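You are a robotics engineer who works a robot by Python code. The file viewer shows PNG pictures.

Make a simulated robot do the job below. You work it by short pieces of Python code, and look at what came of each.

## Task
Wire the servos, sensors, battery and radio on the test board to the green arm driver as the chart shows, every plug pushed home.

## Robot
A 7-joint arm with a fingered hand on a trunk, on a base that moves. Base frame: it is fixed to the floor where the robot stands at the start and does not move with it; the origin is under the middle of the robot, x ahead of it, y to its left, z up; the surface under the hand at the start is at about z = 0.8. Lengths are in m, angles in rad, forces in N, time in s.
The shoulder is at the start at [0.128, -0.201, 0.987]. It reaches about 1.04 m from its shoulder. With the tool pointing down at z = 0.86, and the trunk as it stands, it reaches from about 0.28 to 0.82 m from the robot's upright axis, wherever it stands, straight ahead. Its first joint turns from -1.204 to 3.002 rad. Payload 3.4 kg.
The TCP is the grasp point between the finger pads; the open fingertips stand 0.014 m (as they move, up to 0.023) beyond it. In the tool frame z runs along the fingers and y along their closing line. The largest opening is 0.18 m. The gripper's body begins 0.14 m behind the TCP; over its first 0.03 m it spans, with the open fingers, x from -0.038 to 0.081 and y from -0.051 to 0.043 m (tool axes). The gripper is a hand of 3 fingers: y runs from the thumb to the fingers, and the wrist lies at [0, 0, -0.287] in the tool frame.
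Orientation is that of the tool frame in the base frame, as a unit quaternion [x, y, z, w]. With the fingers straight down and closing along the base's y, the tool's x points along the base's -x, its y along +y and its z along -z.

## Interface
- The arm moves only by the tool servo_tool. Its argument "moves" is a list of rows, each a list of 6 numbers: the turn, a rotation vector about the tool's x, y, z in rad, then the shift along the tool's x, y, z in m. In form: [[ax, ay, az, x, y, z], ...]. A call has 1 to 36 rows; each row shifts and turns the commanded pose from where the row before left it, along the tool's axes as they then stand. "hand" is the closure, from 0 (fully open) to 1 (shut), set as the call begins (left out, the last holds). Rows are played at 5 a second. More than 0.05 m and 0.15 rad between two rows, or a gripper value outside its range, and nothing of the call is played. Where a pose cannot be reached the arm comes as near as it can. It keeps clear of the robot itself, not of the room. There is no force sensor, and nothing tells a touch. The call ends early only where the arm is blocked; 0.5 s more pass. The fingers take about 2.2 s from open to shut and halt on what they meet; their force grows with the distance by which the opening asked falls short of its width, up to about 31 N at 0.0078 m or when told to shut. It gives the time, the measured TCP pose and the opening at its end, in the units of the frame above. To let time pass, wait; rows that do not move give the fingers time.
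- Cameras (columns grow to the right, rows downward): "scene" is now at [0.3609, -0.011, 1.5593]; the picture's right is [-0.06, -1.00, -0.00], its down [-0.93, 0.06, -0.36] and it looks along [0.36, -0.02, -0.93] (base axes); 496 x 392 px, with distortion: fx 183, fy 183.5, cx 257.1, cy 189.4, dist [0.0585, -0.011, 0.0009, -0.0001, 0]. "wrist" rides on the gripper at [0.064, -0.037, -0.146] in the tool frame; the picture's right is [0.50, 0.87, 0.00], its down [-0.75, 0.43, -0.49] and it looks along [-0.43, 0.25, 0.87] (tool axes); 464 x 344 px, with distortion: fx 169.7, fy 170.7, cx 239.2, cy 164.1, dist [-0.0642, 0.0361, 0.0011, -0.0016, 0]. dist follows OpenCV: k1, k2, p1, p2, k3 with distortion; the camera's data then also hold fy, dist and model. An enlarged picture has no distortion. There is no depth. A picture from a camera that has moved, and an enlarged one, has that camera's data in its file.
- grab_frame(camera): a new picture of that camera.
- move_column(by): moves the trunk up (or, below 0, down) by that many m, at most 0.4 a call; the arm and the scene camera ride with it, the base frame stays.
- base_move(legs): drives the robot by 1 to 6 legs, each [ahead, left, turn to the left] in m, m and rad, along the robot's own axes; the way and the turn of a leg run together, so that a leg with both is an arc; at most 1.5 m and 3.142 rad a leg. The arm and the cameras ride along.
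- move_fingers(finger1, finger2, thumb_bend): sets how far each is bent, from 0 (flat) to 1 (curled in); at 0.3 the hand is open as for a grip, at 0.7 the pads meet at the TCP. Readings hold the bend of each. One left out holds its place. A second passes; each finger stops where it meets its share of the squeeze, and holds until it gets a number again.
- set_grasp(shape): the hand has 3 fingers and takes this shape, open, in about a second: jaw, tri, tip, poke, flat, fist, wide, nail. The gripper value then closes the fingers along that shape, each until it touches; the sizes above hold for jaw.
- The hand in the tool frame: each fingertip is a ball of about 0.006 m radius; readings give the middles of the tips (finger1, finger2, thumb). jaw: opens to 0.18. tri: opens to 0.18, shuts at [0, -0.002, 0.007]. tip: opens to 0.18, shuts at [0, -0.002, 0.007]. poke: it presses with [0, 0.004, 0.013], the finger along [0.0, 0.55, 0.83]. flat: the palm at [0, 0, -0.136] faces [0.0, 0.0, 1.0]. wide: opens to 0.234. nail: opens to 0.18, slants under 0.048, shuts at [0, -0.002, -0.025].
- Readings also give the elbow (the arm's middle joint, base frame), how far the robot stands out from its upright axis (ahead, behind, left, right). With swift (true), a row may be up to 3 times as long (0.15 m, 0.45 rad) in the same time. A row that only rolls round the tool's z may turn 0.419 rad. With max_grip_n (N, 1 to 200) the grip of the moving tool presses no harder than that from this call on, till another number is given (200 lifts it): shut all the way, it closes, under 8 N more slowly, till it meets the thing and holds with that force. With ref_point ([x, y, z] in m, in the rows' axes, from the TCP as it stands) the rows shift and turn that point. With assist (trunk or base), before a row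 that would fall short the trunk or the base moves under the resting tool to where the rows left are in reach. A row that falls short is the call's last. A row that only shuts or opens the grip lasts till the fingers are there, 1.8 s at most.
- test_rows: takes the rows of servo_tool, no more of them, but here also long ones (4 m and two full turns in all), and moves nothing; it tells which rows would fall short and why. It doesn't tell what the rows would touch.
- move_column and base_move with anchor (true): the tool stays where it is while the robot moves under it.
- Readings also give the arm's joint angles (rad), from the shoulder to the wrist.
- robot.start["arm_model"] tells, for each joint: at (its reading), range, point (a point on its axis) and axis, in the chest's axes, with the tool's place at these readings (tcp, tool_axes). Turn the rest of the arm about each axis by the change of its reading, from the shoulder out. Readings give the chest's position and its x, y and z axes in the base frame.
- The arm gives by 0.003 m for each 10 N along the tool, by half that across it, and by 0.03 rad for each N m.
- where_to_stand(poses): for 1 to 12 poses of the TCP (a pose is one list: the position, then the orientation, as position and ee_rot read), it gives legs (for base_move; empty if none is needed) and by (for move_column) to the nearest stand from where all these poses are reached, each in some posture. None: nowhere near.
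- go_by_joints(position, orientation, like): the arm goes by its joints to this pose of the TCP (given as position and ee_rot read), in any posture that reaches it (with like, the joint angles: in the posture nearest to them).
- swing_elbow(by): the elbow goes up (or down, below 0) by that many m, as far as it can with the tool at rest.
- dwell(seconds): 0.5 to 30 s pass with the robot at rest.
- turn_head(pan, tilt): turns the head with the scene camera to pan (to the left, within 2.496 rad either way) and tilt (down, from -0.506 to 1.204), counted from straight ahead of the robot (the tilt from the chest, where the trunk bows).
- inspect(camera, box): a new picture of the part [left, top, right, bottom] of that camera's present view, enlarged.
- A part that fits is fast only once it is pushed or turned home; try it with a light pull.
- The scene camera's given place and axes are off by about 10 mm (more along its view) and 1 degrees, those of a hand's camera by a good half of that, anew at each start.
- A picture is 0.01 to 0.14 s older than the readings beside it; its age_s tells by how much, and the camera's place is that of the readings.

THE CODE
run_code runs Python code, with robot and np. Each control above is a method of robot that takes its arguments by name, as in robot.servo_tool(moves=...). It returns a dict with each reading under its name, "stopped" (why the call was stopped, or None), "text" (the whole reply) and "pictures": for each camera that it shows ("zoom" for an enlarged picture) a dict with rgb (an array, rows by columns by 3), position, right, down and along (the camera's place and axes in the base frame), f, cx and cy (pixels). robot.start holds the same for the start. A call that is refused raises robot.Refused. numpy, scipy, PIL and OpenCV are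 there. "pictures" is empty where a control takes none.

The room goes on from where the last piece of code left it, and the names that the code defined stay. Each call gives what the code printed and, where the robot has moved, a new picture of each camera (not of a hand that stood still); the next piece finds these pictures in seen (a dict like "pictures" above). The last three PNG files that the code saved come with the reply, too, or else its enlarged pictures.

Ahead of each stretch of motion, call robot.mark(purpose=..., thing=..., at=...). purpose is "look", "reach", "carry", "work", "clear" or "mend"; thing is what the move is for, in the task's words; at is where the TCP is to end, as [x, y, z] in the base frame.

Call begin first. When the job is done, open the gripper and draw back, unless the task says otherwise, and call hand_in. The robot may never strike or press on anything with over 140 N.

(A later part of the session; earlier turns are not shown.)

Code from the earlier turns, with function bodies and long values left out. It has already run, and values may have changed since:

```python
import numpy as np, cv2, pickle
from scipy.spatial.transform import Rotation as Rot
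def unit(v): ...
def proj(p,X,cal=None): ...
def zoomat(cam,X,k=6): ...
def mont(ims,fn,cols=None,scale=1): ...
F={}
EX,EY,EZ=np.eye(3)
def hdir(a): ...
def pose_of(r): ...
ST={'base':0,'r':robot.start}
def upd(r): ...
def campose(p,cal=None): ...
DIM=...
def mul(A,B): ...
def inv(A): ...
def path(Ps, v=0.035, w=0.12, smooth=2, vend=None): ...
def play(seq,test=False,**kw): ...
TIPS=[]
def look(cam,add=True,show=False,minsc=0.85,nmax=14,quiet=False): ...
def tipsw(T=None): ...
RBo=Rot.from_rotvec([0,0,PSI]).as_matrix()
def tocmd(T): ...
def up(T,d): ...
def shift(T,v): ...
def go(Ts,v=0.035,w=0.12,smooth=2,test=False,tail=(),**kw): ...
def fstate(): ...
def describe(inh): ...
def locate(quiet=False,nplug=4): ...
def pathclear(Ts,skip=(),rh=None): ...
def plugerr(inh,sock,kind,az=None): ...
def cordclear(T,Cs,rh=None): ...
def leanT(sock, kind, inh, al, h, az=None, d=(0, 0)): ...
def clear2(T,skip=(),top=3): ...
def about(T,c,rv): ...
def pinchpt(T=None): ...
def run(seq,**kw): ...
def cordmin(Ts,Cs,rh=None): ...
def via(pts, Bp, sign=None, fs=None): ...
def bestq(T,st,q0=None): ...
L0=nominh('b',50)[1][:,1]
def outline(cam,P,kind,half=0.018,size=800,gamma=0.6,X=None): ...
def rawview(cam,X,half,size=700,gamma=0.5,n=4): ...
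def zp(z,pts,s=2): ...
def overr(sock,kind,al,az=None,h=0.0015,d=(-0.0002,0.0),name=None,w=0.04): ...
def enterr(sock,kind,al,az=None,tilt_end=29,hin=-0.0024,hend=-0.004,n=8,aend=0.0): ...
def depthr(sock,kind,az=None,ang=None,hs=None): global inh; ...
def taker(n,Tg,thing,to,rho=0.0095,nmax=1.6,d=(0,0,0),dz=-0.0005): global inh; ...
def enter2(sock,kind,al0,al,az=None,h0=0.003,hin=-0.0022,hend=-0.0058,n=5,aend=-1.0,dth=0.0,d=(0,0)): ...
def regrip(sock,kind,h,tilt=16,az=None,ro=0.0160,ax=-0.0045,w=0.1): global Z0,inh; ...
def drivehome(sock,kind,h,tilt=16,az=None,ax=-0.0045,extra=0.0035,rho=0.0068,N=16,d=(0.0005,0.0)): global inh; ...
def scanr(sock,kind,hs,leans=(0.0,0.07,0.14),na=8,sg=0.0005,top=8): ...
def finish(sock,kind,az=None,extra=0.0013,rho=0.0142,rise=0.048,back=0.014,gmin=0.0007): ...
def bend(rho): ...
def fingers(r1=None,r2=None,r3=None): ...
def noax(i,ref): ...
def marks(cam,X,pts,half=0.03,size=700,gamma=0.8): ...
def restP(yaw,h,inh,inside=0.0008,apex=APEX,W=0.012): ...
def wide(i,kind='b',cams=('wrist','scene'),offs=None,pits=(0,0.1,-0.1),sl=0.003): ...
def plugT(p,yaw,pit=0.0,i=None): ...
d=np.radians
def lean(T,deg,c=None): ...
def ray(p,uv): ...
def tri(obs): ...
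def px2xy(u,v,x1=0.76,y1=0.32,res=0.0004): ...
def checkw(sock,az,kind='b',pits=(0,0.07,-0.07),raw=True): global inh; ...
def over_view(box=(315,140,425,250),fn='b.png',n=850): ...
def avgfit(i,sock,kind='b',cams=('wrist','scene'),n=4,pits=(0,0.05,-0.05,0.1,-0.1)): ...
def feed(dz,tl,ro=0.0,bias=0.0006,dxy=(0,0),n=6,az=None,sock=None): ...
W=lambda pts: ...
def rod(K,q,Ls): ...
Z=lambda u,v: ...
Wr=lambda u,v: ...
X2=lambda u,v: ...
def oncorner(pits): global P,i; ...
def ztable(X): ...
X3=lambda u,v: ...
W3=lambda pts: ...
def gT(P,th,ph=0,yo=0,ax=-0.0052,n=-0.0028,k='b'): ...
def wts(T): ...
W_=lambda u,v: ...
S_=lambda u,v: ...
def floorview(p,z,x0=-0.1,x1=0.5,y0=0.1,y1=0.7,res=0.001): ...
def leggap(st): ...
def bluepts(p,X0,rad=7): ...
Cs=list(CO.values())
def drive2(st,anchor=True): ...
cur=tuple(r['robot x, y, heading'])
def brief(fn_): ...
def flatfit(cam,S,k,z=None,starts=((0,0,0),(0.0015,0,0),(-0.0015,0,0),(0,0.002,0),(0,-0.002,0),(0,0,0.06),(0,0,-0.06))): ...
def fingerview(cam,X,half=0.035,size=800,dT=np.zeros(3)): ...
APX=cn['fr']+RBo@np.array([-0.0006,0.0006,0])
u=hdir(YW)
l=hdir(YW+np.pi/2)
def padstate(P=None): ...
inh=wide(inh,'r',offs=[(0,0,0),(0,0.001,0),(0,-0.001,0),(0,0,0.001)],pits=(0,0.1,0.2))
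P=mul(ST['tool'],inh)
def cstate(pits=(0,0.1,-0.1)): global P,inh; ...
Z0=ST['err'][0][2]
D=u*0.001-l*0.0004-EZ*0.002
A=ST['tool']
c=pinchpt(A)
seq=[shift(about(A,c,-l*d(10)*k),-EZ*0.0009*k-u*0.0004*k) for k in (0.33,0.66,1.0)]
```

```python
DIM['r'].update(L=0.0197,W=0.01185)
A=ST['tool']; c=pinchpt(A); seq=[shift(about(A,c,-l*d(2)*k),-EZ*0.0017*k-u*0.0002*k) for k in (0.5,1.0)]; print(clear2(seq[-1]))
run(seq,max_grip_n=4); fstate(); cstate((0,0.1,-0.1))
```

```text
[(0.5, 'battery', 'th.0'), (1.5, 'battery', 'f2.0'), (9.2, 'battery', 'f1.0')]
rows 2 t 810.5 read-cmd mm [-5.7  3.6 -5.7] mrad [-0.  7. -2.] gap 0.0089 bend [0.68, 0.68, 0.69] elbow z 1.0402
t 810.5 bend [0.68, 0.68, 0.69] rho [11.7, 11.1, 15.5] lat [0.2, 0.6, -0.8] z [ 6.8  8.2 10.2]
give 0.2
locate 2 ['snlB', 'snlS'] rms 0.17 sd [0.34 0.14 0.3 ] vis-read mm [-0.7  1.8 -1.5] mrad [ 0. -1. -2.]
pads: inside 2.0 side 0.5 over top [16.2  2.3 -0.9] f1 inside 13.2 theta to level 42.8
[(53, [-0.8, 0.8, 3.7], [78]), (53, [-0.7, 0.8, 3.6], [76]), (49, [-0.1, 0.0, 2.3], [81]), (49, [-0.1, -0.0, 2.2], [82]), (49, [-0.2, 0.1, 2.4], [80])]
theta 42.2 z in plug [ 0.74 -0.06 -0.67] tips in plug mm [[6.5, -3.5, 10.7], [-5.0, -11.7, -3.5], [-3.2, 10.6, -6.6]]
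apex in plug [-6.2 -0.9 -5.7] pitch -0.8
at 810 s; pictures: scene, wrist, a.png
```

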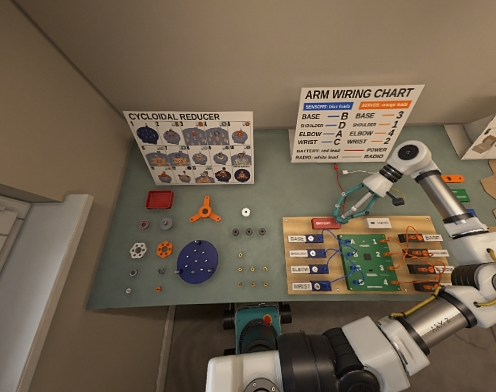

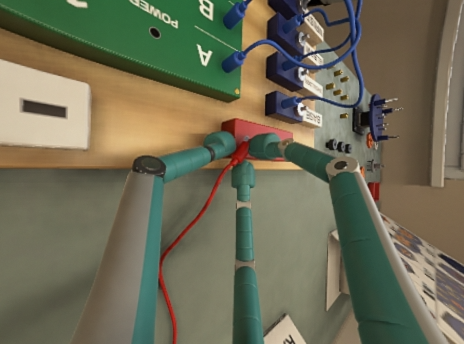

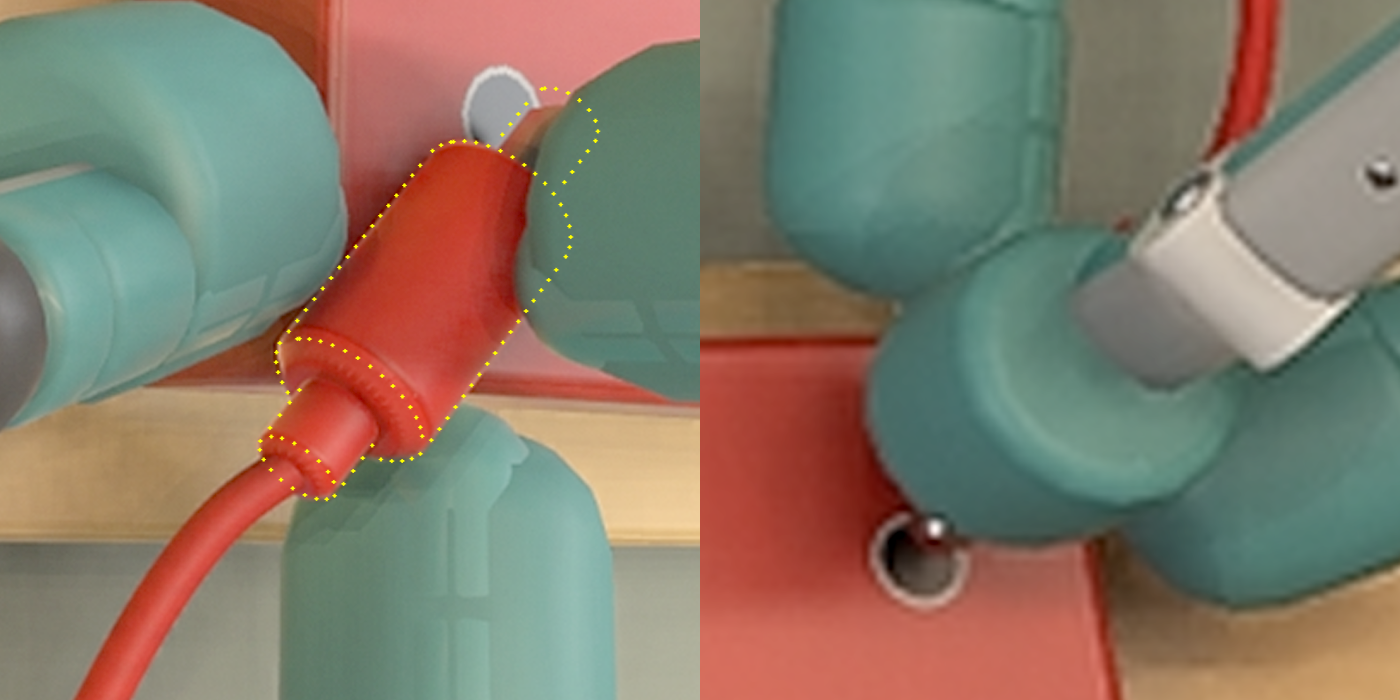

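```python
A=ST['tool']; c=tipsw()[0]; seq=[shift(about(A,c,l*d(6)*k),l*0.0005*k) for k in (0.5,1.0)]; print(clear2(seq[-1]), (pinchpt(seq[-1])-pinchpt(A))@np.stack([u,l,EZ],1)*1e3)
run(seq); fstate(); cstate((0,0.1,-0.1))
```

```text
[(1.5, 'battery', 'f2.0'), (1.6, 'battery', 'th.0'), (10.4, 'battery', 'f1.0')] [-1.5617  0.5     1.247 ]
rows 2 t 811.4 read-cmd mm [-6.4  3.8 -6.4] mrad [ 5.  3. -4.] gap 0.0079 bend [0.68, 0.68, 0.69] elbow z 1.0476
t 811.4 bend [0.68, 0.68, 0.69] rho [11.1, 11.2, 15.5] lat [-0.8, 0.4, -0.8] z [ 8.1  8.5 10.2]
give -0.6
locate 2 ['snlB', 'snlS'] rms 0.42 sd [0.37 0.15 0.26] vis-read mm [ 0.3  1.8 -1. ] mrad [-1.  1. -1.]
pads: inside 0.6 side 0.6 over top [14.6  3.2  0.1] f1 inside 13.5 theta to level 48.7
[(57, [0.4, 0.6, -0.4], [84]), (56, [0.4, 0.7, -0.3], [89]), (54, [0.6, 0.5, -0.6], [85]), (54, [0.4, 0.7, -0.3], [84]), (53, [0.3, 0.7, -0.3], [83])]
theta 43.4 z in plug [ 0.73 -0.05 -0.69] tips in plug mm [[7.0, -3.1, 9.6], [-5.0, -12.7, -3.0], [-4.0, 9.9, -6.0]]
apex in plug [-5.  -1.9 -6.2] pitch -5.5
at 811 s; pictures: scene, wrist, a.png
```

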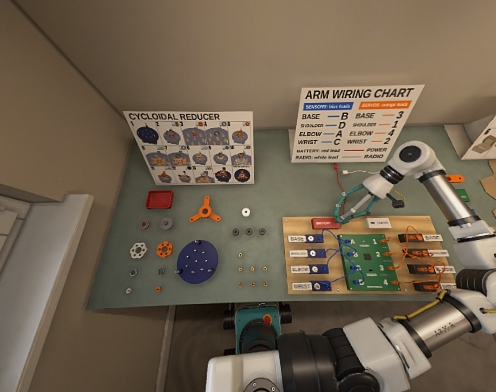

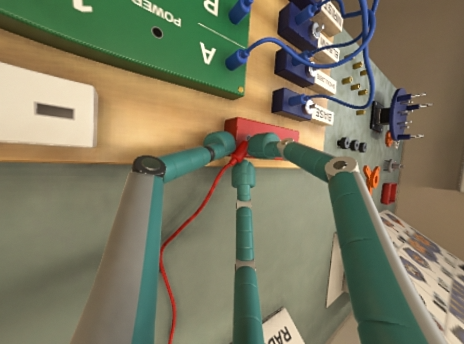

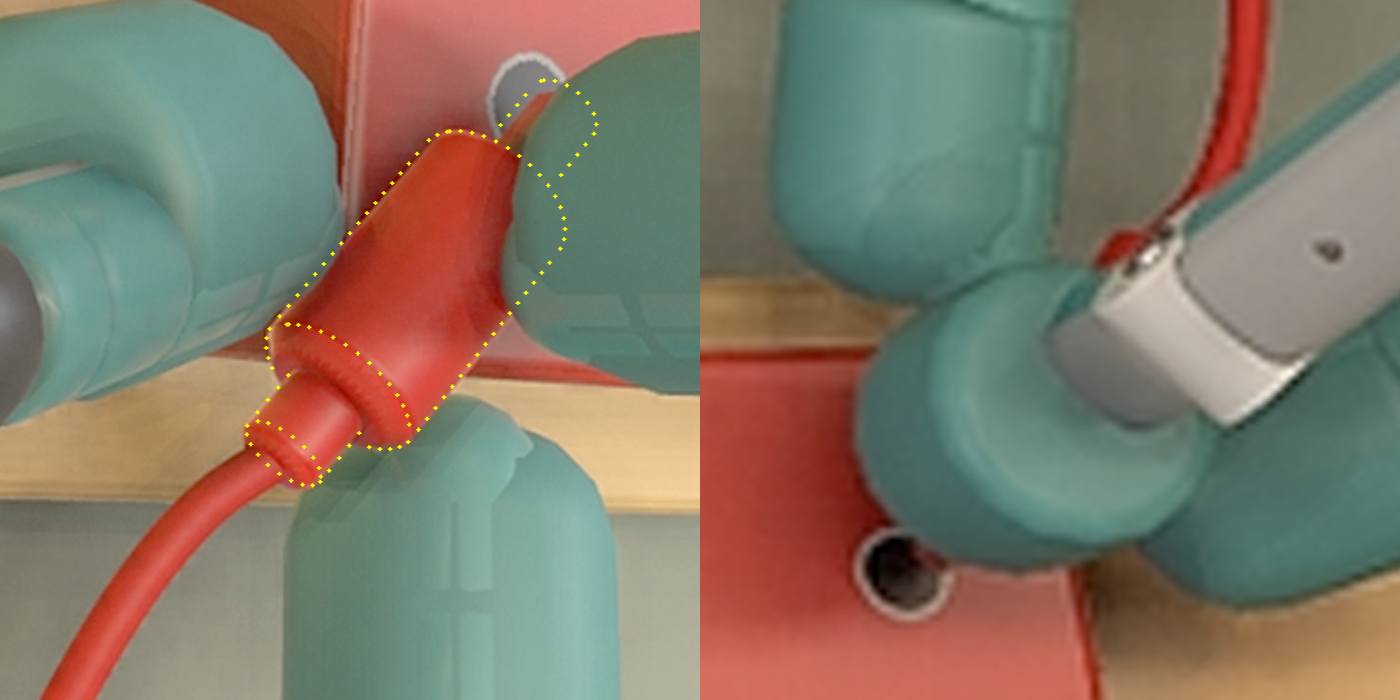

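```python
play([ST['cmd']],max_grip_n=7); fingers(0.0092,0.0092,0.0092)
robot.mark(purpose='carry',thing='plug of the red lead to the battery',at=[float(x) for x in leanT('bat','r',inh,0,0.004,d(65))[0]])
A=ST['tool']; run([up(A,0.004),up(A,0.012),shift(A,[0.002,0,0.022])]); fstate(); locate(); look('scene',add=False,quiet=True)
inh=wide(inh,'r',offs=[(0,0,0),(0,0.001,0),(0,-0.001,0),(0,0,-0.001),(0,0,0.001),(0,-0.001,-0.002)],pits=(0,0.1,-0.1)); describe(inh); print(ST['r']['finger_gap'])
```

```text
rows 1 t 811.8 read-cmd mm [-6.2  3.6 -6.3] mrad [ 5.  3. -4.] gap 0.0078 bend [0.68, 0.68, 0.69] elbow z 1.0476
read-cmd [-6.2  3.5 -6.6] None
t 813.2 bend [0.67, 0.68, 0.68] rho [12.8, 10.3, 17.0] lat [-1.8, 0.4, 0.3] z [ 6.7  7.8 10.6]
rows 3 t 814.5 read-cmd mm [-6.7  2.4 -7.7] mrad [ 5.  3. -4.] gap 0.0079 bend [0.68, 0.68, 0.68] elbow z 1.0557
t 814.5 bend [0.68, 0.68, 0.68] rho [11.9, 11.7, 14.7] lat [-0.5, 0.5, 0.4] z [6.7 7.7 8.6]
locate 2 ['snlB', 'snlS'] rms 0.18 sd [0.44 0.18 0.28] vis-read mm [-0.   2.7 -1.2] mrad [-1. -0. -0.]
[(61, [0.8, 0.6, -0.9], [80, 7]), (59, [0.8, 0.6, -0.9], [83, 8]), (59, [0.7, 0.6, -0.9], [83, 7]), (59, [0.7, 0.6, -0.7], [83, 8]), (58, [0.7, 0.7, -0.8], [86, 7])]
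theta 44.6 z in plug [ 0.71 -0.19 -0.68] tips in plug mm [[4.8, -4.9, 12.2], [-9.1, -12.1, -1.9], [-3.1, 10.0, -3.0]]
0.0079
at 815 s; pictures: scene, wrist, a.png
```

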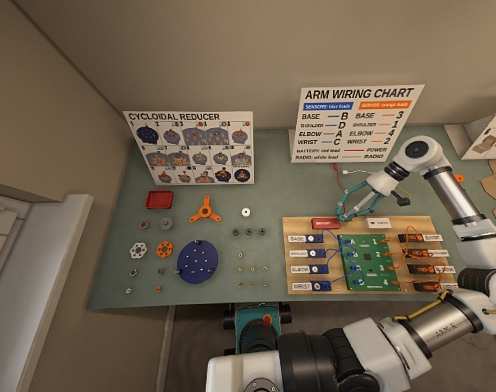

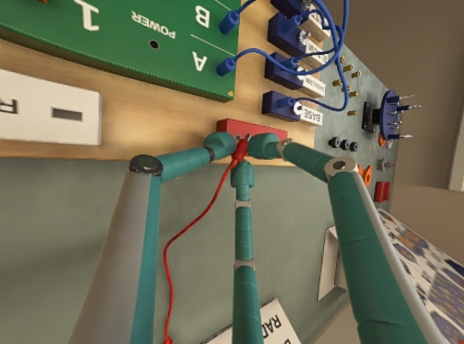

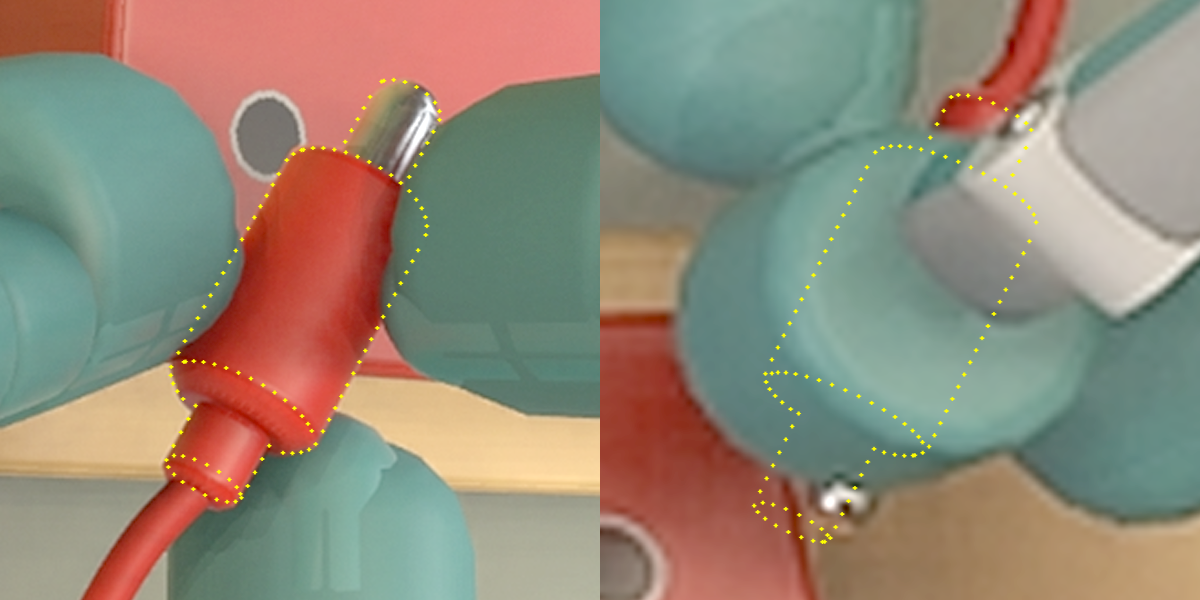

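```python
P=mul(ST['tool'],inh); X=P[0]
mont([rawview('wrist',X,0.026,750,gamma=0.7,n=3),rawview('scene',X,0.034,750,gamma=0.7,n=4)],'a.png')
print(ST['r']['text'][:900]); print([ (t[0],t[2]) for t in TIPS[-14:]])
```

```text
clock: 814.5
position: [0.533, 0.0902, 0.8735]
ee_rot: [0.086, 0.932, 0.207, -0.285]
finger_gap: 0.0079
shape: fingers
bend: [0.68, 0.68, 0.68]
fingertips: [[0.0106, 0.0055, 0.0067], [-0.0104, 0.0054, 0.0077], [0.0004, -0.0147, 0.0086]]
joint angles: [-0.585, 1.909, 0.948, 1.417, -0.747, 1.913, 2.159]
elbow: [0.3375, -0.1503, 1.0557]
joints allow a turn about the tool's z of: [0.873, -5.236]
trunk travel left (down, up): [-0.1, 0.443]
robot x, y, heading: [-0.0193, 0.3512, 0.174]
stands out: [0.678, 0.265, 0.252, 0.637]
chest position: [0.0933, 0.3629, 0.9902]
chest axes: [[0.9128, 0.1629, -0.3744], [-0.1732, 0.9849, 0.0061], [0.3698, 0.0593, 0.9272]]
head pan, tilt: [-0.063, 1.201]
[([0.65, 0.66, 0.65], 0.0211), ([0.65, 0.65, 0.66], 0.0193), ([0.65, 0.67, 0.67], 0.0115), ([0.65, 0.68, 0.67], 0.0132), ([0.65, 0.68, 0.67], 0.0131), ([0.65, 0.68, 0.68], 0.0135), ([0.65, 0.68, 0.68], 0.0134), ([0.65, 0.68, 0.68], 0.0136), ([0.68, 0.68, 0.68], 0.0077), ([0.68, 0.68, 0.69], 0.0089), ([0.68, 0.68, 0.69], 0.0079), ([0.68, 0.68, 0.69], 0.0078), ([0.67, 0.68, 0.68], 0.01), ([0.68, 0.68, 0.68], 0.0079)]
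at 815 s; pictures: a.png
```

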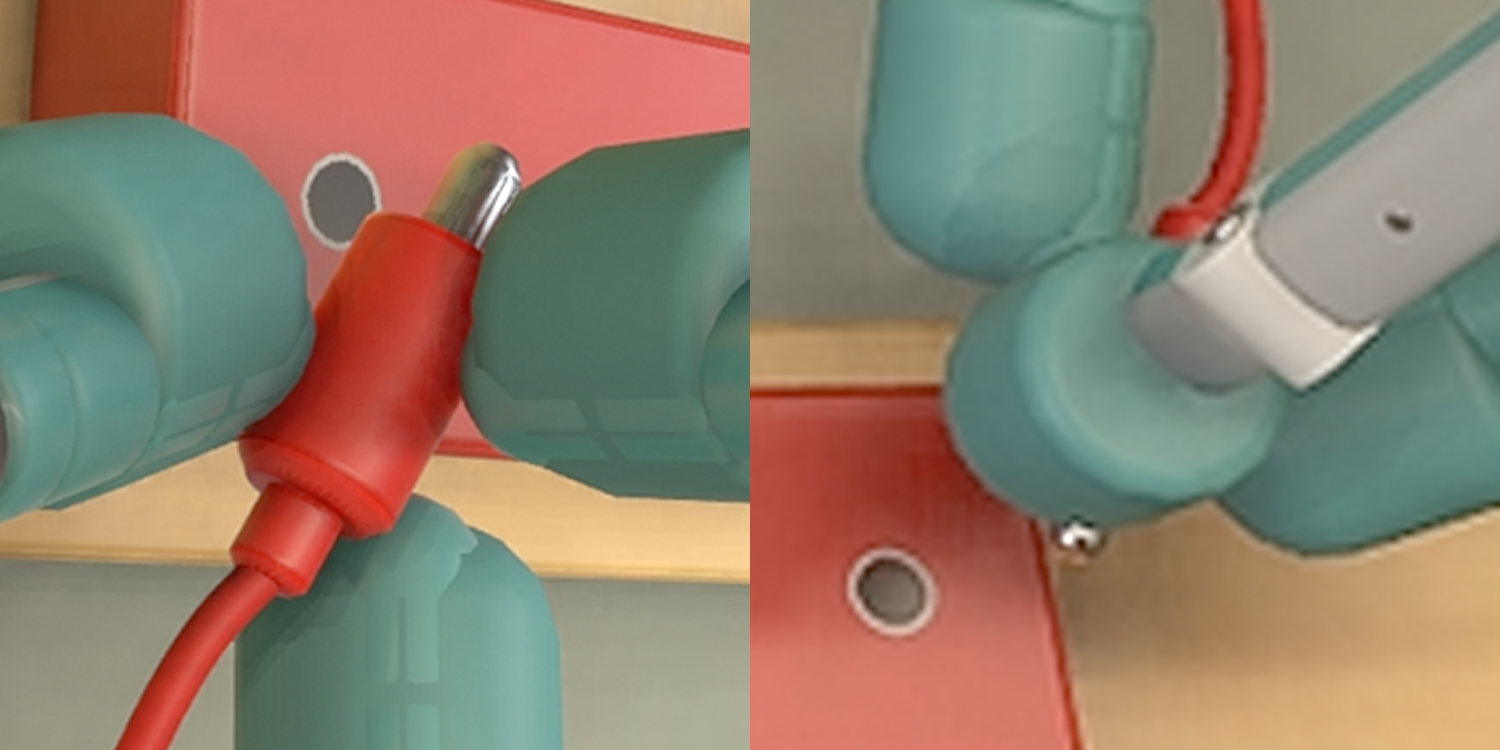

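```python
def rv_ray(cam,X,half,size,uv):
    p=zoomat(cam,X,6); R,t=campose(p); ppm=p['f']/((X-t)@R[:,2]); c=proj(p,X); kk=size/(2*half*ppm); o=ray(p,(np.array(uv,float)-size/2)/kk+c); return o
def meet(r1,r2):
    (a,u1),(b,u2)=r1,r2; s=np.linalg.lstsq(np.stack([u1,-u2],1),b-a,rcond=None)[0]; p1=a+u1*s[0]; p2=b+u2*s[1]; return p1,np.linalg.norm(p1-p2)
o=rv_ray('wrist',X,0.026,750,(488,180)); print(o)
tipb,e1=meet(o,rv_ray('scene',X,0.034,750,(329,532))); rel_,e2=meet(rv_ray('wrist',X,0.026,750,(268,568)),rv_ray('scene',X,0.034,750,(436,214)))
print(e1*1e3,e2*1e3,np.linalg.norm(tipb-rel_)*1e3,((tipb-P[0])@P[1]*1e3).round(1),((rel_-P[0])@P[1]*1e3).round(1))
```

```text
(array([ 0.5401, -0.0014,  0.9974]), array([-0.1746,  0.5974, -0.7827]))
0.1474726967457848 0.9769673175910685 31.982217460123934 [15.9  1.5  3.1] [-15.8  -0.5  -1. ]
at 815 s; pictures: 10961_zoom.png, 10962_zoom.png, 10963_zoom.png
```

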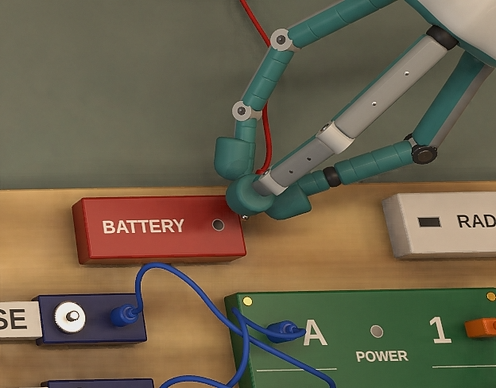

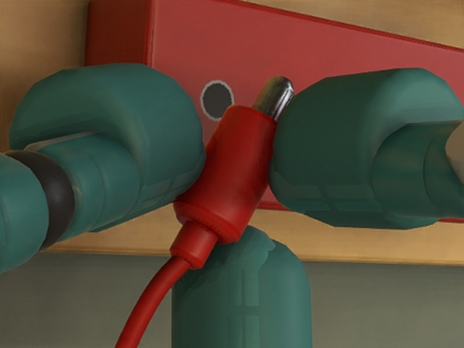

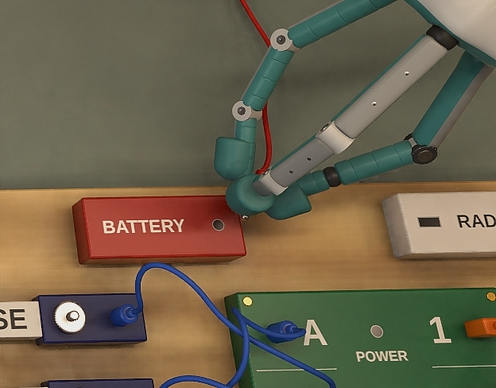

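```python
def planez(i):
    a=i[1][:,0]; l_=unit(np.cross(EZ,a)); l_=l_*np.sign(l_@L0); return i[0],np.stack([a,l_,np.cross(a,l_)],1)
def from_ends(tipb,rel_,k='r'):
    a=unit(tipb-rel_); c=(tipb+rel_)/2-a*0.0001; l_=unit(np.cross(EZ,a)); return planez(mul(inv(ST['tool']),(c,np.stack([a,l_,np.cross(a,l_)],1))))
inh=from_ends(tipb,rel_); describe(inh); P=mul(ST['tool'],inh); mont([outline('wrist',P,'r',0.024,600),outline('scene',P,'r',0.024,600)],'a.png')
for az in (60,75,90,105):
    for al,hh in ((10,0),(0,-0.0045)):
        T=leanT('bat','r',inh,d(al),hh,d(az)); b=bestq(T,cur); print(az,al,hh,clear2(T),cordclear(T,Cs,[0.012]*3),round(b[0],2),b[1].round(1),b[2].round(2))
```

```text
theta 52.6 z in plug [ 0.61  0.   -0.79] tips in plug mm [[5.9, -8.5, 8.5], [-10.0, -11.0, -5.0], [-2.9, 10.3, -0.7]]
60 10 0 [(5.4, 'battery', 'f1.47'), (6.0, 'cab_dA', 'f1.21'), (12.0, 'in_dA', 'f1.20')] (np.float64(8.3), 'cam', np.float64(8.0)) 0.4 [-0.3  1.2  1.1  2.1 -1.2  1.5  0.9] [ 0.14 -0.2   0.88]
60 0 -0.0045 [(-2.0, 'battery', 'f1.47'), (1.5, 'in_dA', 'f1.20'), (6.9, 'driver', 'f1.50')] (np.float64(-15.1), 'cam', np.float64(7.5)) 0.4 [-0.4  1.   1.2  2.1 -1.1  1.3  0.7] [ 0.09 -0.19  0.86]
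75 10 0 [(5.3, 'battery', 'f1.47'), (15.8, 'battery', 'th.0'), (18.8, 'driver', 'f1.50')] (np.float64(24.6), 'cam', np.float64(45.25)) 0.54 [-0.5  1.3  1.2  2.  -1.   1.5  0.5] [ 0.16 -0.21  0.92]
75 0 -0.0045 [(-2.7, 'battery', 'f1.47'), (10.9, 'driver', 'f1.50'), (11.8, 'battery', 'th.0')] (np.float64(2.9), 'cam', np.float64(42.25)) 0.56 [-0.4  1.2  1.1  2.  -0.9  1.4  0.4] [ 0.13 -0.2   0.89]
90 10 0 [(5.4, 'battery', 'f1.47'), (15.8, 'battery', 'th.0'), (21.6, 'battery', 'f2.0')] (np.float64(34.4), 'f2.50', np.float64(200.5)) 0.46 [-0.5  1.4  1.1  1.8 -0.9  1.5  0.3] [ 0.19 -0.21  0.95]
90 0 -0.0045 [(-1.7, 'battery', 'f1.47'), (11.8, 'battery', 'th.0'), (16.1, 'driver', 'f1.30')] (np.float64(19.1), 'palm', np.float64(6.0)) 0.51 [-0.5  1.3  1.   1.8 -0.8  1.5  0.1] [ 0.17 -0.21  0.94]
105 10 0 [(6.1, 'battery', 'f1.47'), (15.8, 'battery', 'th.0'), (21.6, 'battery', 'f2.0')] (np.float64(34.4), 'f2.50', np.float64(200.25)) 0.36 [-0.5  1.5  1.1  1.7 -0.8  1.6 -0. ] [ 0.23 -0.2   0.98]
105 0 -0.0045 [(0.4, 'battery', 'f1.47'), (11.8, 'battery', 'th.0'), (18.3, 'battery', 'f2.0')] (np.float64(38.7), 'f2.50', np.float64(199.25)) 0.38 [-0.6  1.5  1.   1.7 -0.7  1.6 -0.1] [ 0.22 -0.2   0.97]
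at 815 s; pictures: a.png
```

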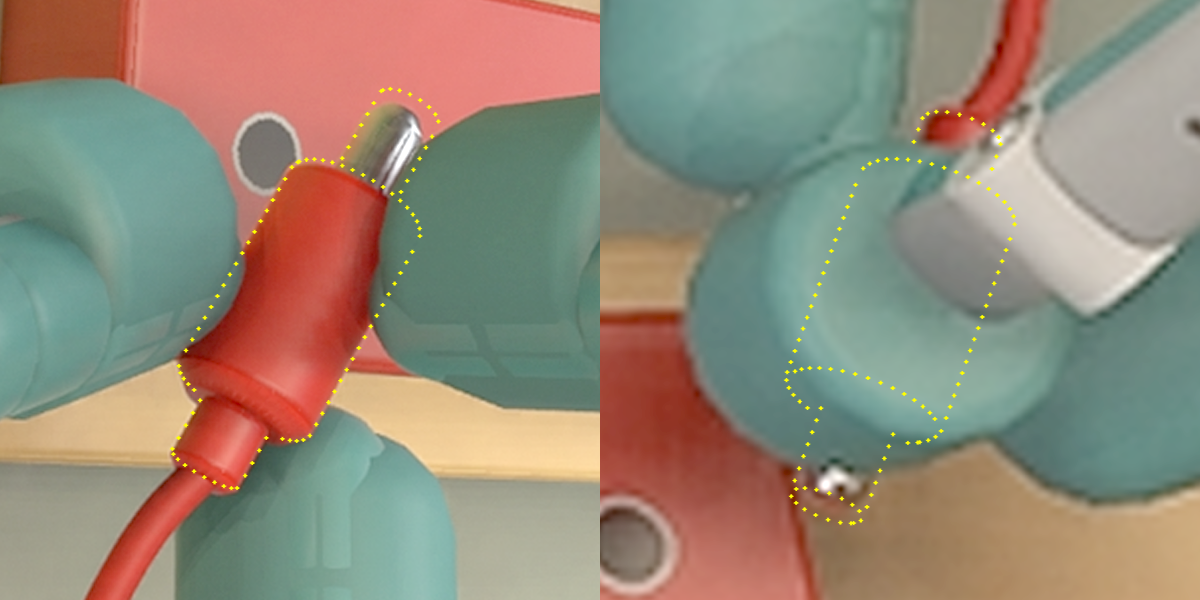

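```python
a_=unit(mul(ST['tool'],inh)[1][:,0]*0.7+np.array([0,0,0])) 
inh=planez(about(inh,inh[0],inh[1][:,1]*d(2.0))); describe(inh)
AZ=d(100); Bp=leanT('bat','r',inh,d(8),0.007,AZ); P1=mul(Bp,inh)[0]; P0=mul(ST['tool'],inh)[0]
Ts=via([tuple(P0*0.7+P1*0.3+[0,0,0.012]),tuple(P0*0.15+P1*0.85+[0,0,0.012])],Bp,sign=-1,fs=[0.3,0.9])
print(cordmin(Ts,Cs), pathclear(Ts)); t_=go(Ts,v=0.02,w=0.1,test=True); print(t_,len(path([ST['tool']]+Ts,0.02,0.1)))
if t_.startswith('every'):
    go(Ts,v=0.02,w=0.1); fstate(); locate(); look('scene',add=False,quiet=True); print(ST['r']['joint angles'],ST['r']['elbow'])
    P=mul(ST['tool'],inh); X=P[0]+P[1][:,0]*0.008; mont([outline('wrist',P,'r',0.026,700,X=X),outline('scene',P,'r',0.026,700,X=X)],'a.png')
```

```text
theta 50.6 z in plug [ 0.63  0.   -0.77] tips in plug mm [[5.6, -8.5, 8.7], [-9.9, -11.0, -5.4], [-2.9, 10.3, -0.8]]
swing, roll [  26. -127.]
(34.6, 'f2.50', 20) (((12.7, 'battery', 'f1.47'), 29), 30)
every row is in reach 25
rows 25 t 820.1 read-cmd mm [-5.4  4.4 -8. ] mrad [-3.  6. -4.] gap 0.0077 bend [0.68, 0.68, 0.68] elbow z 0.9749
t 820.1 bend [0.68, 0.68, 0.68] rho [11.9, 9.9, 14.7] lat [-0.5, 0.5, 0.4] z [6.7 7.4 8.6]
locate 2 [] rms 0.03 sd [0.56 0.58 0.5 ] vis-read mm [-0.   1.2 -0.4] mrad [ 4. -3.  2.]
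[-0.534, 1.504, 1.11, 1.765, -0.841, 1.627, 0.115] [0.2181, -0.2053, 0.9749]
at 820 s; pictures: scene, wrist, a.png
```

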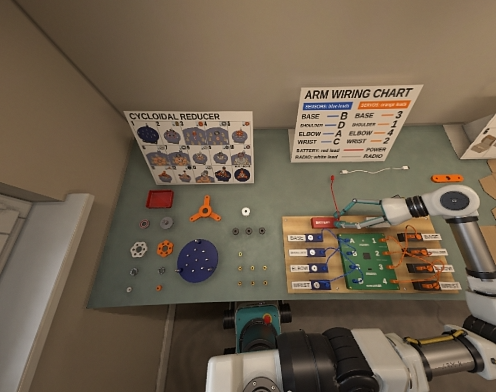

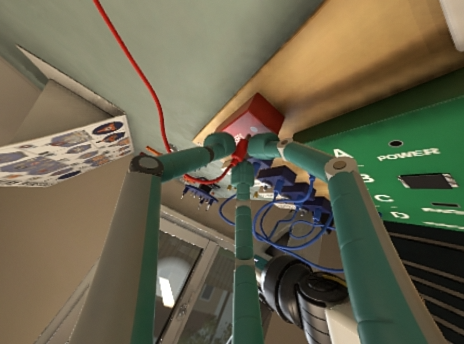

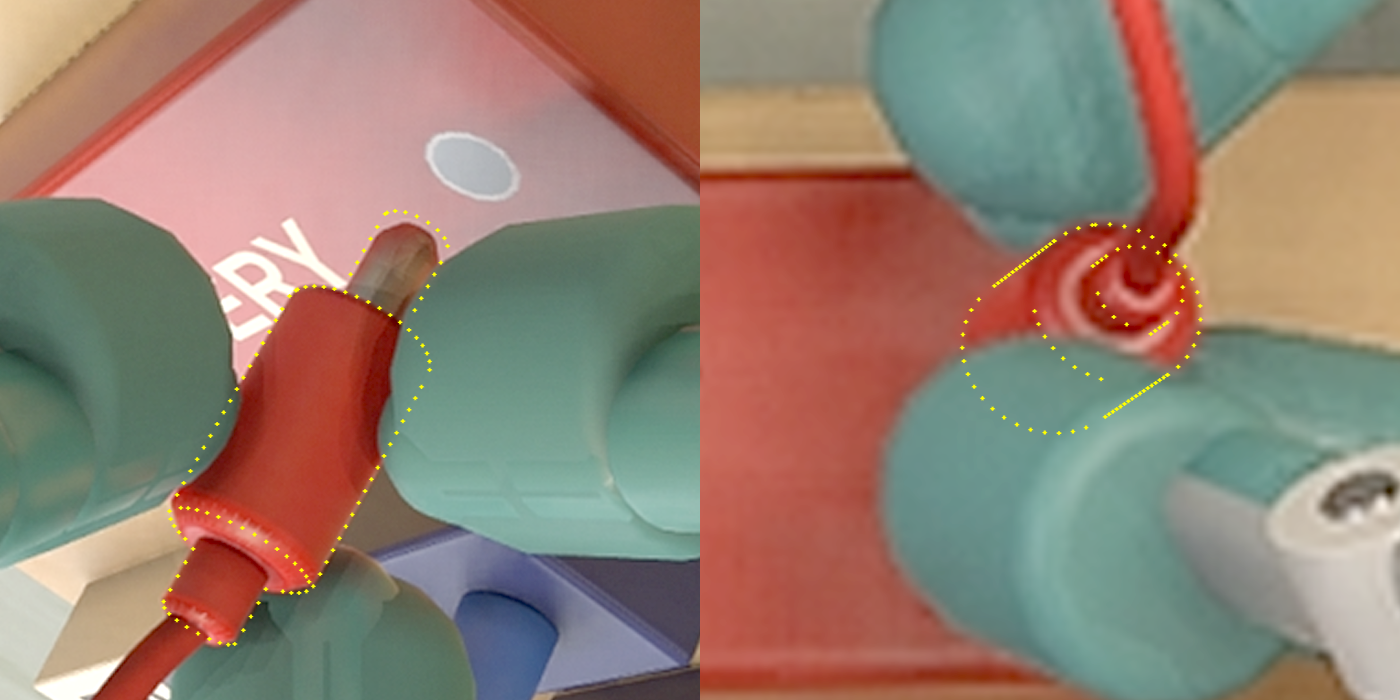

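```python
def ringerr(sock,rr=0.0034,cam='wrist'):
    p=zoomat(cam,F[sock],6); an=np.arange(0,6.28,0.2); g=cv2.GaussianBlur(p['rgb'].astype(np.float32).min(2),(0,0),0.8); best=[]
    for dx in np.arange(-0.003,0.0031,0.0001):
        for dy in np.arange(-0.003,0.0031,0.0001):
            c=F[sock]+RBo@np.array([dx,dy,0]); s=[]
            for r_ in (rr,rr-0.0007,rr+0.0007):
                q=proj(p,c+np.c_[np.cos(an),np.sin(an),0*an]*r_).astype(np.float32); s.append(cv2.remap(g,q[None,:,0],q[None,:,1],cv2.INTER_LINEAR)[0])
            best.append((np.clip(s[0]-np.maximum(s[1],s[2]),-5,25).mean(),dx,dy))
    b=max(best); print('ring seen at',round(b[1]*1e3,1),round(b[2]*1e3,1),'score',round(float(b[0]),1)); return np.array([b[1],b[2]])
ringerr('bat')
i2=planez(avgfit(inh,'bat','r')); describe(i2); plugerr(i2,'bat','r',AZ)
P=mul(ST['tool'],i2); X=P[0]+P[1][:,0]*0.008; mont([outline('wrist',P,'r',0.026,700,X=X),outline('scene',P,'r',0.026,700,X=X)],'a.png')
```

```text
ring seen at -0.1 -0.0 score 19.9
55 tip mean [1.   1.58 7.23] sd [0.02 0.05 0.01]
theta 48.0 z in plug [ 0.67  0.   -0.74] tips in plug mm [[5.2, -8.2, 9.3], [-8.7, -10.1, -4.2], [-3.2, 10.3, -0.9]]
bat tip off mm [1.   1.58] tip h 7.23 face h 16.19 tilt/yaw deg [-5.2  0.5 -1.2]
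at 820 s; pictures: a.png
```

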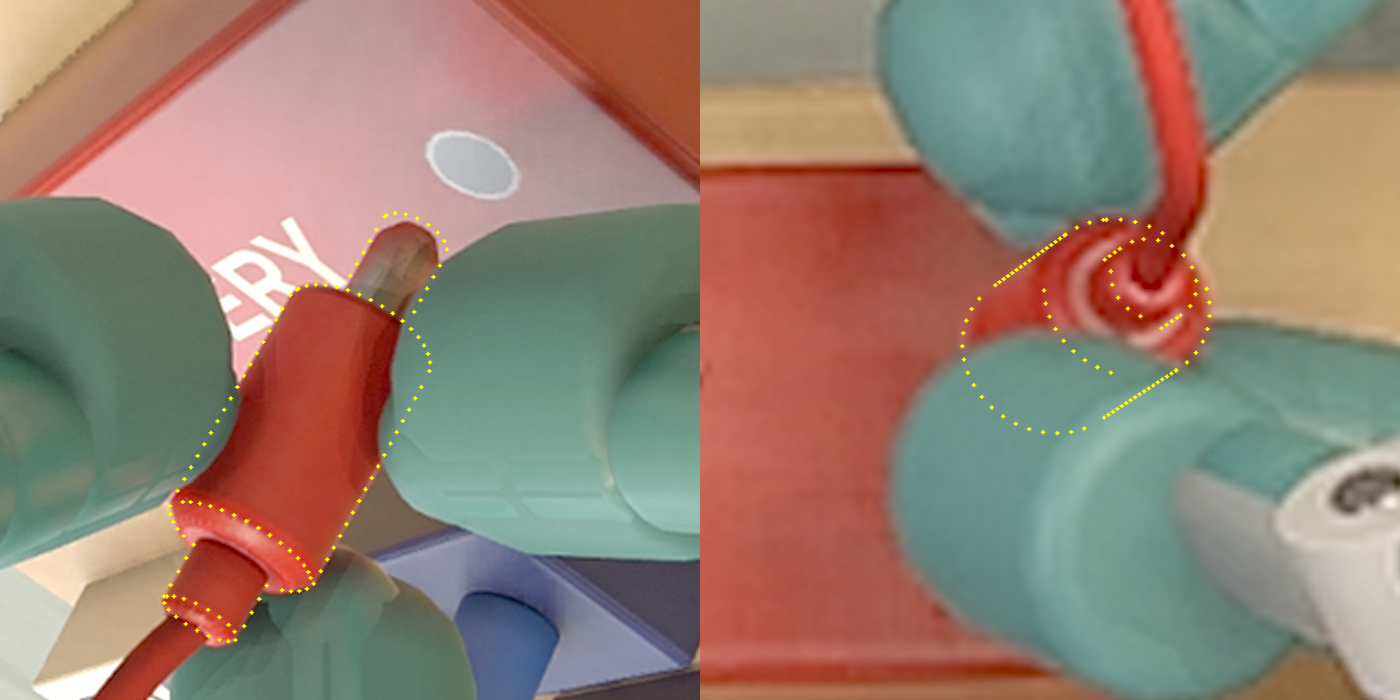

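```python
inh=i2; T1=leanT('bat','r',inh,d(7),0.001,AZ); robot.mark(purpose='work',thing='push the red plug into the battery',at=[float(x) for x in leanT('bat','r',inh,0,-0.009,AZ)[0]])
go([up(T1,0.003),T1],v=0.004,w=0.04,smooth=1); fstate(); locate(); look('scene',add=False,quiet=True); ringerr('bat')
i2=planez(avgfit(inh,'bat','r')); describe(i2); plugerr(i2,'bat','r',AZ); print(clear2(ST['tool']))
P=mul(ST['tool'],i2); X=P[0]+P[1][:,0]*0.008; mont([outline('wrist',P,'r',0.022,700,X=X),outline('scene',P,'r',0.026,700,X=X)],'a.png')
```

```text
rows 4 t 821.5 read-cmd mm [-6.   5.2 -7.6] mrad [-2.  1. -7.] gap 0.0077 bend [0.68, 0.68, 0.68] elbow z 0.9772
t 821.5 bend [0.68, 0.68, 0.68] rho [11.9, 9.9, 14.7] lat [-0.5, 0.5, 0.4] z [6.7 7.4 8.6]
locate 2 [] rms 0.03 sd [0.55 0.57 1.1 ] vis-read mm [-0.2  1.  -1.7] mrad [-0.  3.  2.]
ring seen at 0.1 -0.9 score 8.7
40 tip mean [-0.82  0.6   0.28] sd [0.03 0.08 0.03]
theta 47.1 z in plug [ 0.68  0.   -0.73] tips in plug mm [[5.3, -8.2, 9.1], [-8.4, -10.2, -4.5], [-3.1, 10.2, -1.2]]
bat tip off mm [-0.82  0.6 ] tip h 0.28 face h 9.22 tilt/yaw deg [-6.3  0.  -0.4]
[(7.0, 'battery', 'f1.47'), (16.3, 'battery', 'th.0'), (20.9, 'battery', 'f2.0')]
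at 821 s; pictures: scene, wrist, a.png
```

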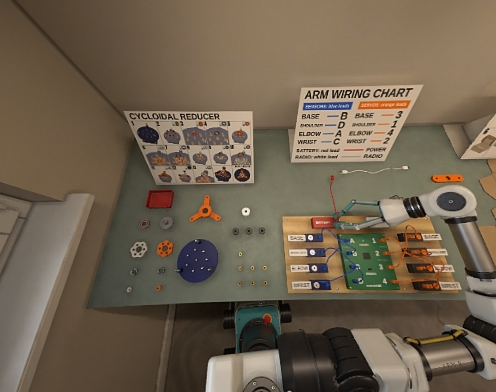

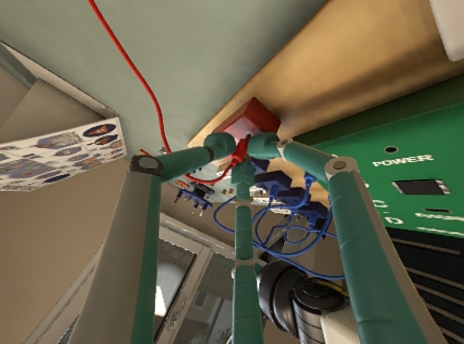

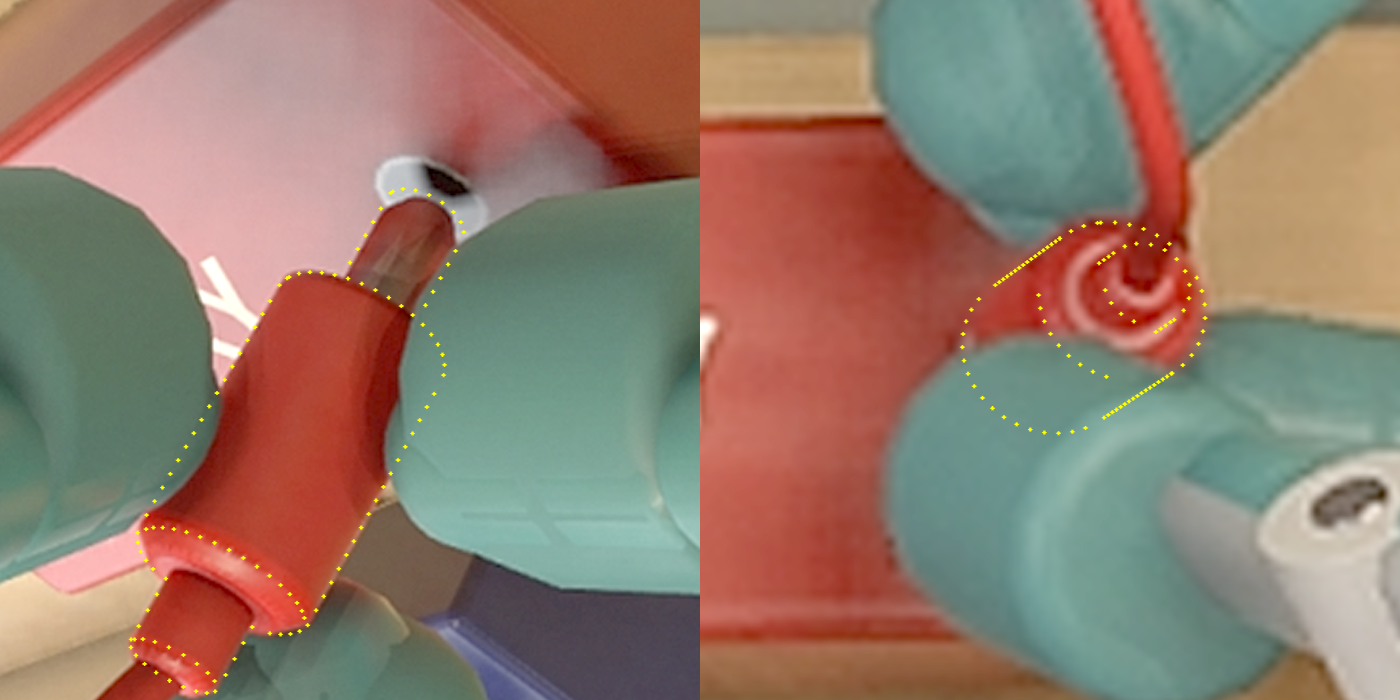

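```python
inh=i2; Z0=ST['err'][0][2]; A=ST['tool']
def leanH(h,al,tl,dxy=(0,0)):
    # plug leaning by al with its tip at h; the hand tilted up by tl about the pads relative to the measured grip
    T=leanT('bat','r',inh,d(al),h,AZ,d=dxy); return about(T,pinchpt(T),np.cross(EZ,hdir(AZ))*d(tl))
seq=[leanH(h,al,tl,(-0.0001,0)) for h,al,tl in ((0.0002,6.3,0),(-0.001,6,0.3),(-0.002,5,1.3),(-0.003,4,2.3),(-0.0042,3,3.3))]; print(clear2(seq[-1]))
run(seq); fstate(); print('arm gives',round((ST['err'][0][2]-Z0)*1e3,1)); Ps,h,e=depthr('bat','r',hs=(0.0045,0.006,0.0075,0.009))
```

```text
[(3.9, 'battery', 'f1.47'), (12.2, 'battery', 'th.0'), (16.7, 'battery', 'f2.0')]
rows 5 t 823.0 read-cmd mm [-4.9  4.6 -9.4] mrad [ 1.  2. -5.] gap 0.008 bend [0.67, 0.67, 0.68] elbow z 0.9759
t 823.0 bend [0.67, 0.67, 0.68] rho [12.2, 13.2, 13.7] lat [1.6, 0.1, 0.2] z [7.7 7.4 8.1]
arm gives -1.9
locate 2 [] rms 0.02 sd [0.59 0.58 1.09] vis-read mm [-0.8  1.4  0.8] mrad [-1.  0.  1.]
bat face h 7.59 expected 5.7 tilt [-3.8 -0.4] [111, 57] [(111, np.float64(7.6)), (111, np.float64(7.7)), (103, np.float64(7.9)), (94, np.float64(8.7)), (91, np.float64(8.6)), (78, np.float64(7.7))]
rear off mm [-2.11  0.12] gap if upright 7.63
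theta 40.9 z in plug [ 0.76 -0.23 -0.61] tips in plug mm [[6.1, -6.1, 10.7], [-8.1, -11.9, -4.1], [-0.7, 10.2, -4.5]]
[(3.7, 'battery', 'f1.47'), (13.1, 'battery', 'th.0'), (19.0, 'battery', 'f2.0')]
at 826 s; pictures: scene, wrist, a.png
```

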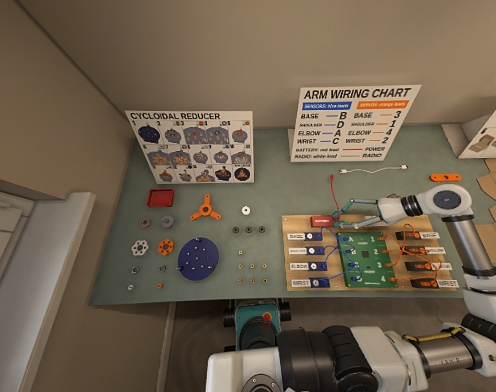

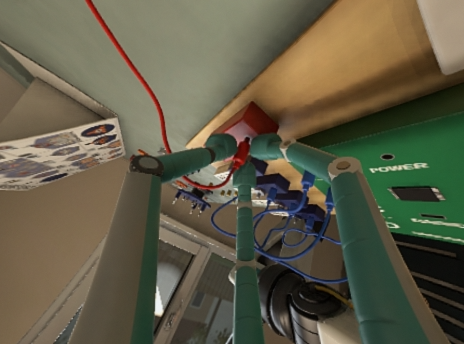

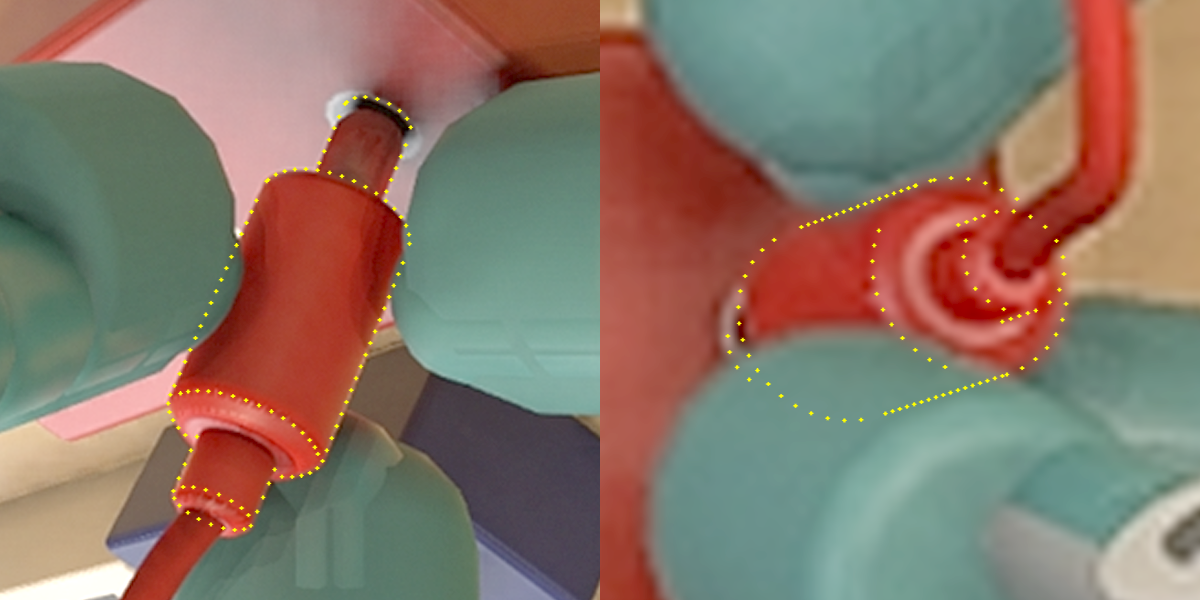

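```python
r0=ST['r']; r=upd(robot.dwell(seconds=0.5)); M=pose_of(r); ST['err']=(M[0]-ST['cmd'][0],Rot.from_matrix(M[1]@ST['cmd'][1].T).as_rotvec()); print(ST['err'][0]*1e3, r0['chest position'],r['chest position'],r0['position'],r['position'],r['trunk travel left (down, up)']); fstate()
locate(); look('scene',add=False); i2=planez(avgfit(inh,'bat','r')); describe(i2); plugerr(i2,'bat','r',AZ); print(clear2(ST['tool']))
ring=[F['bat']+hdir(a)*0.0034 for a in np.arange(0,6.28,0.3)]
mont([rawview('wrist',F['bat']+[0,0,0.004],0.012,700,gamma=0.7),marks('wrist',F['bat']+[0,0,0.004],ring,0.012,700)],'a.png')
```

```text
[-4.8723  4.8213 -9.1273] [0.09, 0.3612, 0.9951] [0.0901, 0.3612, 0.9951] [0.5075, 0.0987, 0.8613] [0.5075, 0.0989, 0.8616] [-0.1, 0.443]
t 826.1 bend [0.67, 0.68, 0.68] rho [12.7, 11.7, 13.7] lat [1.0, -1.6, -0.2] z [6.9 8.3 7.3]
locate 2 [] rms 0.01 sd [0.59 0.58 1.09] vis-read mm [-1.   1.3  0.6] mrad [-1. -0.  1.]
scene 4 feat; pnp rms 0.13 d [ 0.4  0.1  0.5 -0.   0.3  0.3]
33 tip mean [-0.2   0.35 -1.12] sd [0.02 0.03 0.01]
theta 41.3 z in plug [ 0.75  0.   -0.66] tips in plug mm [[6.1, -9.3, 8.7], [-5.9, -10.1, -7.0], [-1.3, 11.1, -0.3]]
bat tip off mm [-0.2   0.35] tip h -1.12 face h 7.86 tilt/yaw deg [-0.1 -4.3  4.7]
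[(4.3, 'battery', 'f1.47'), (13.8, 'battery', 'th.0'), (17.6, 'battery', 'f2.0')]
at 826 s; pictures: scene, wrist, a.png
```

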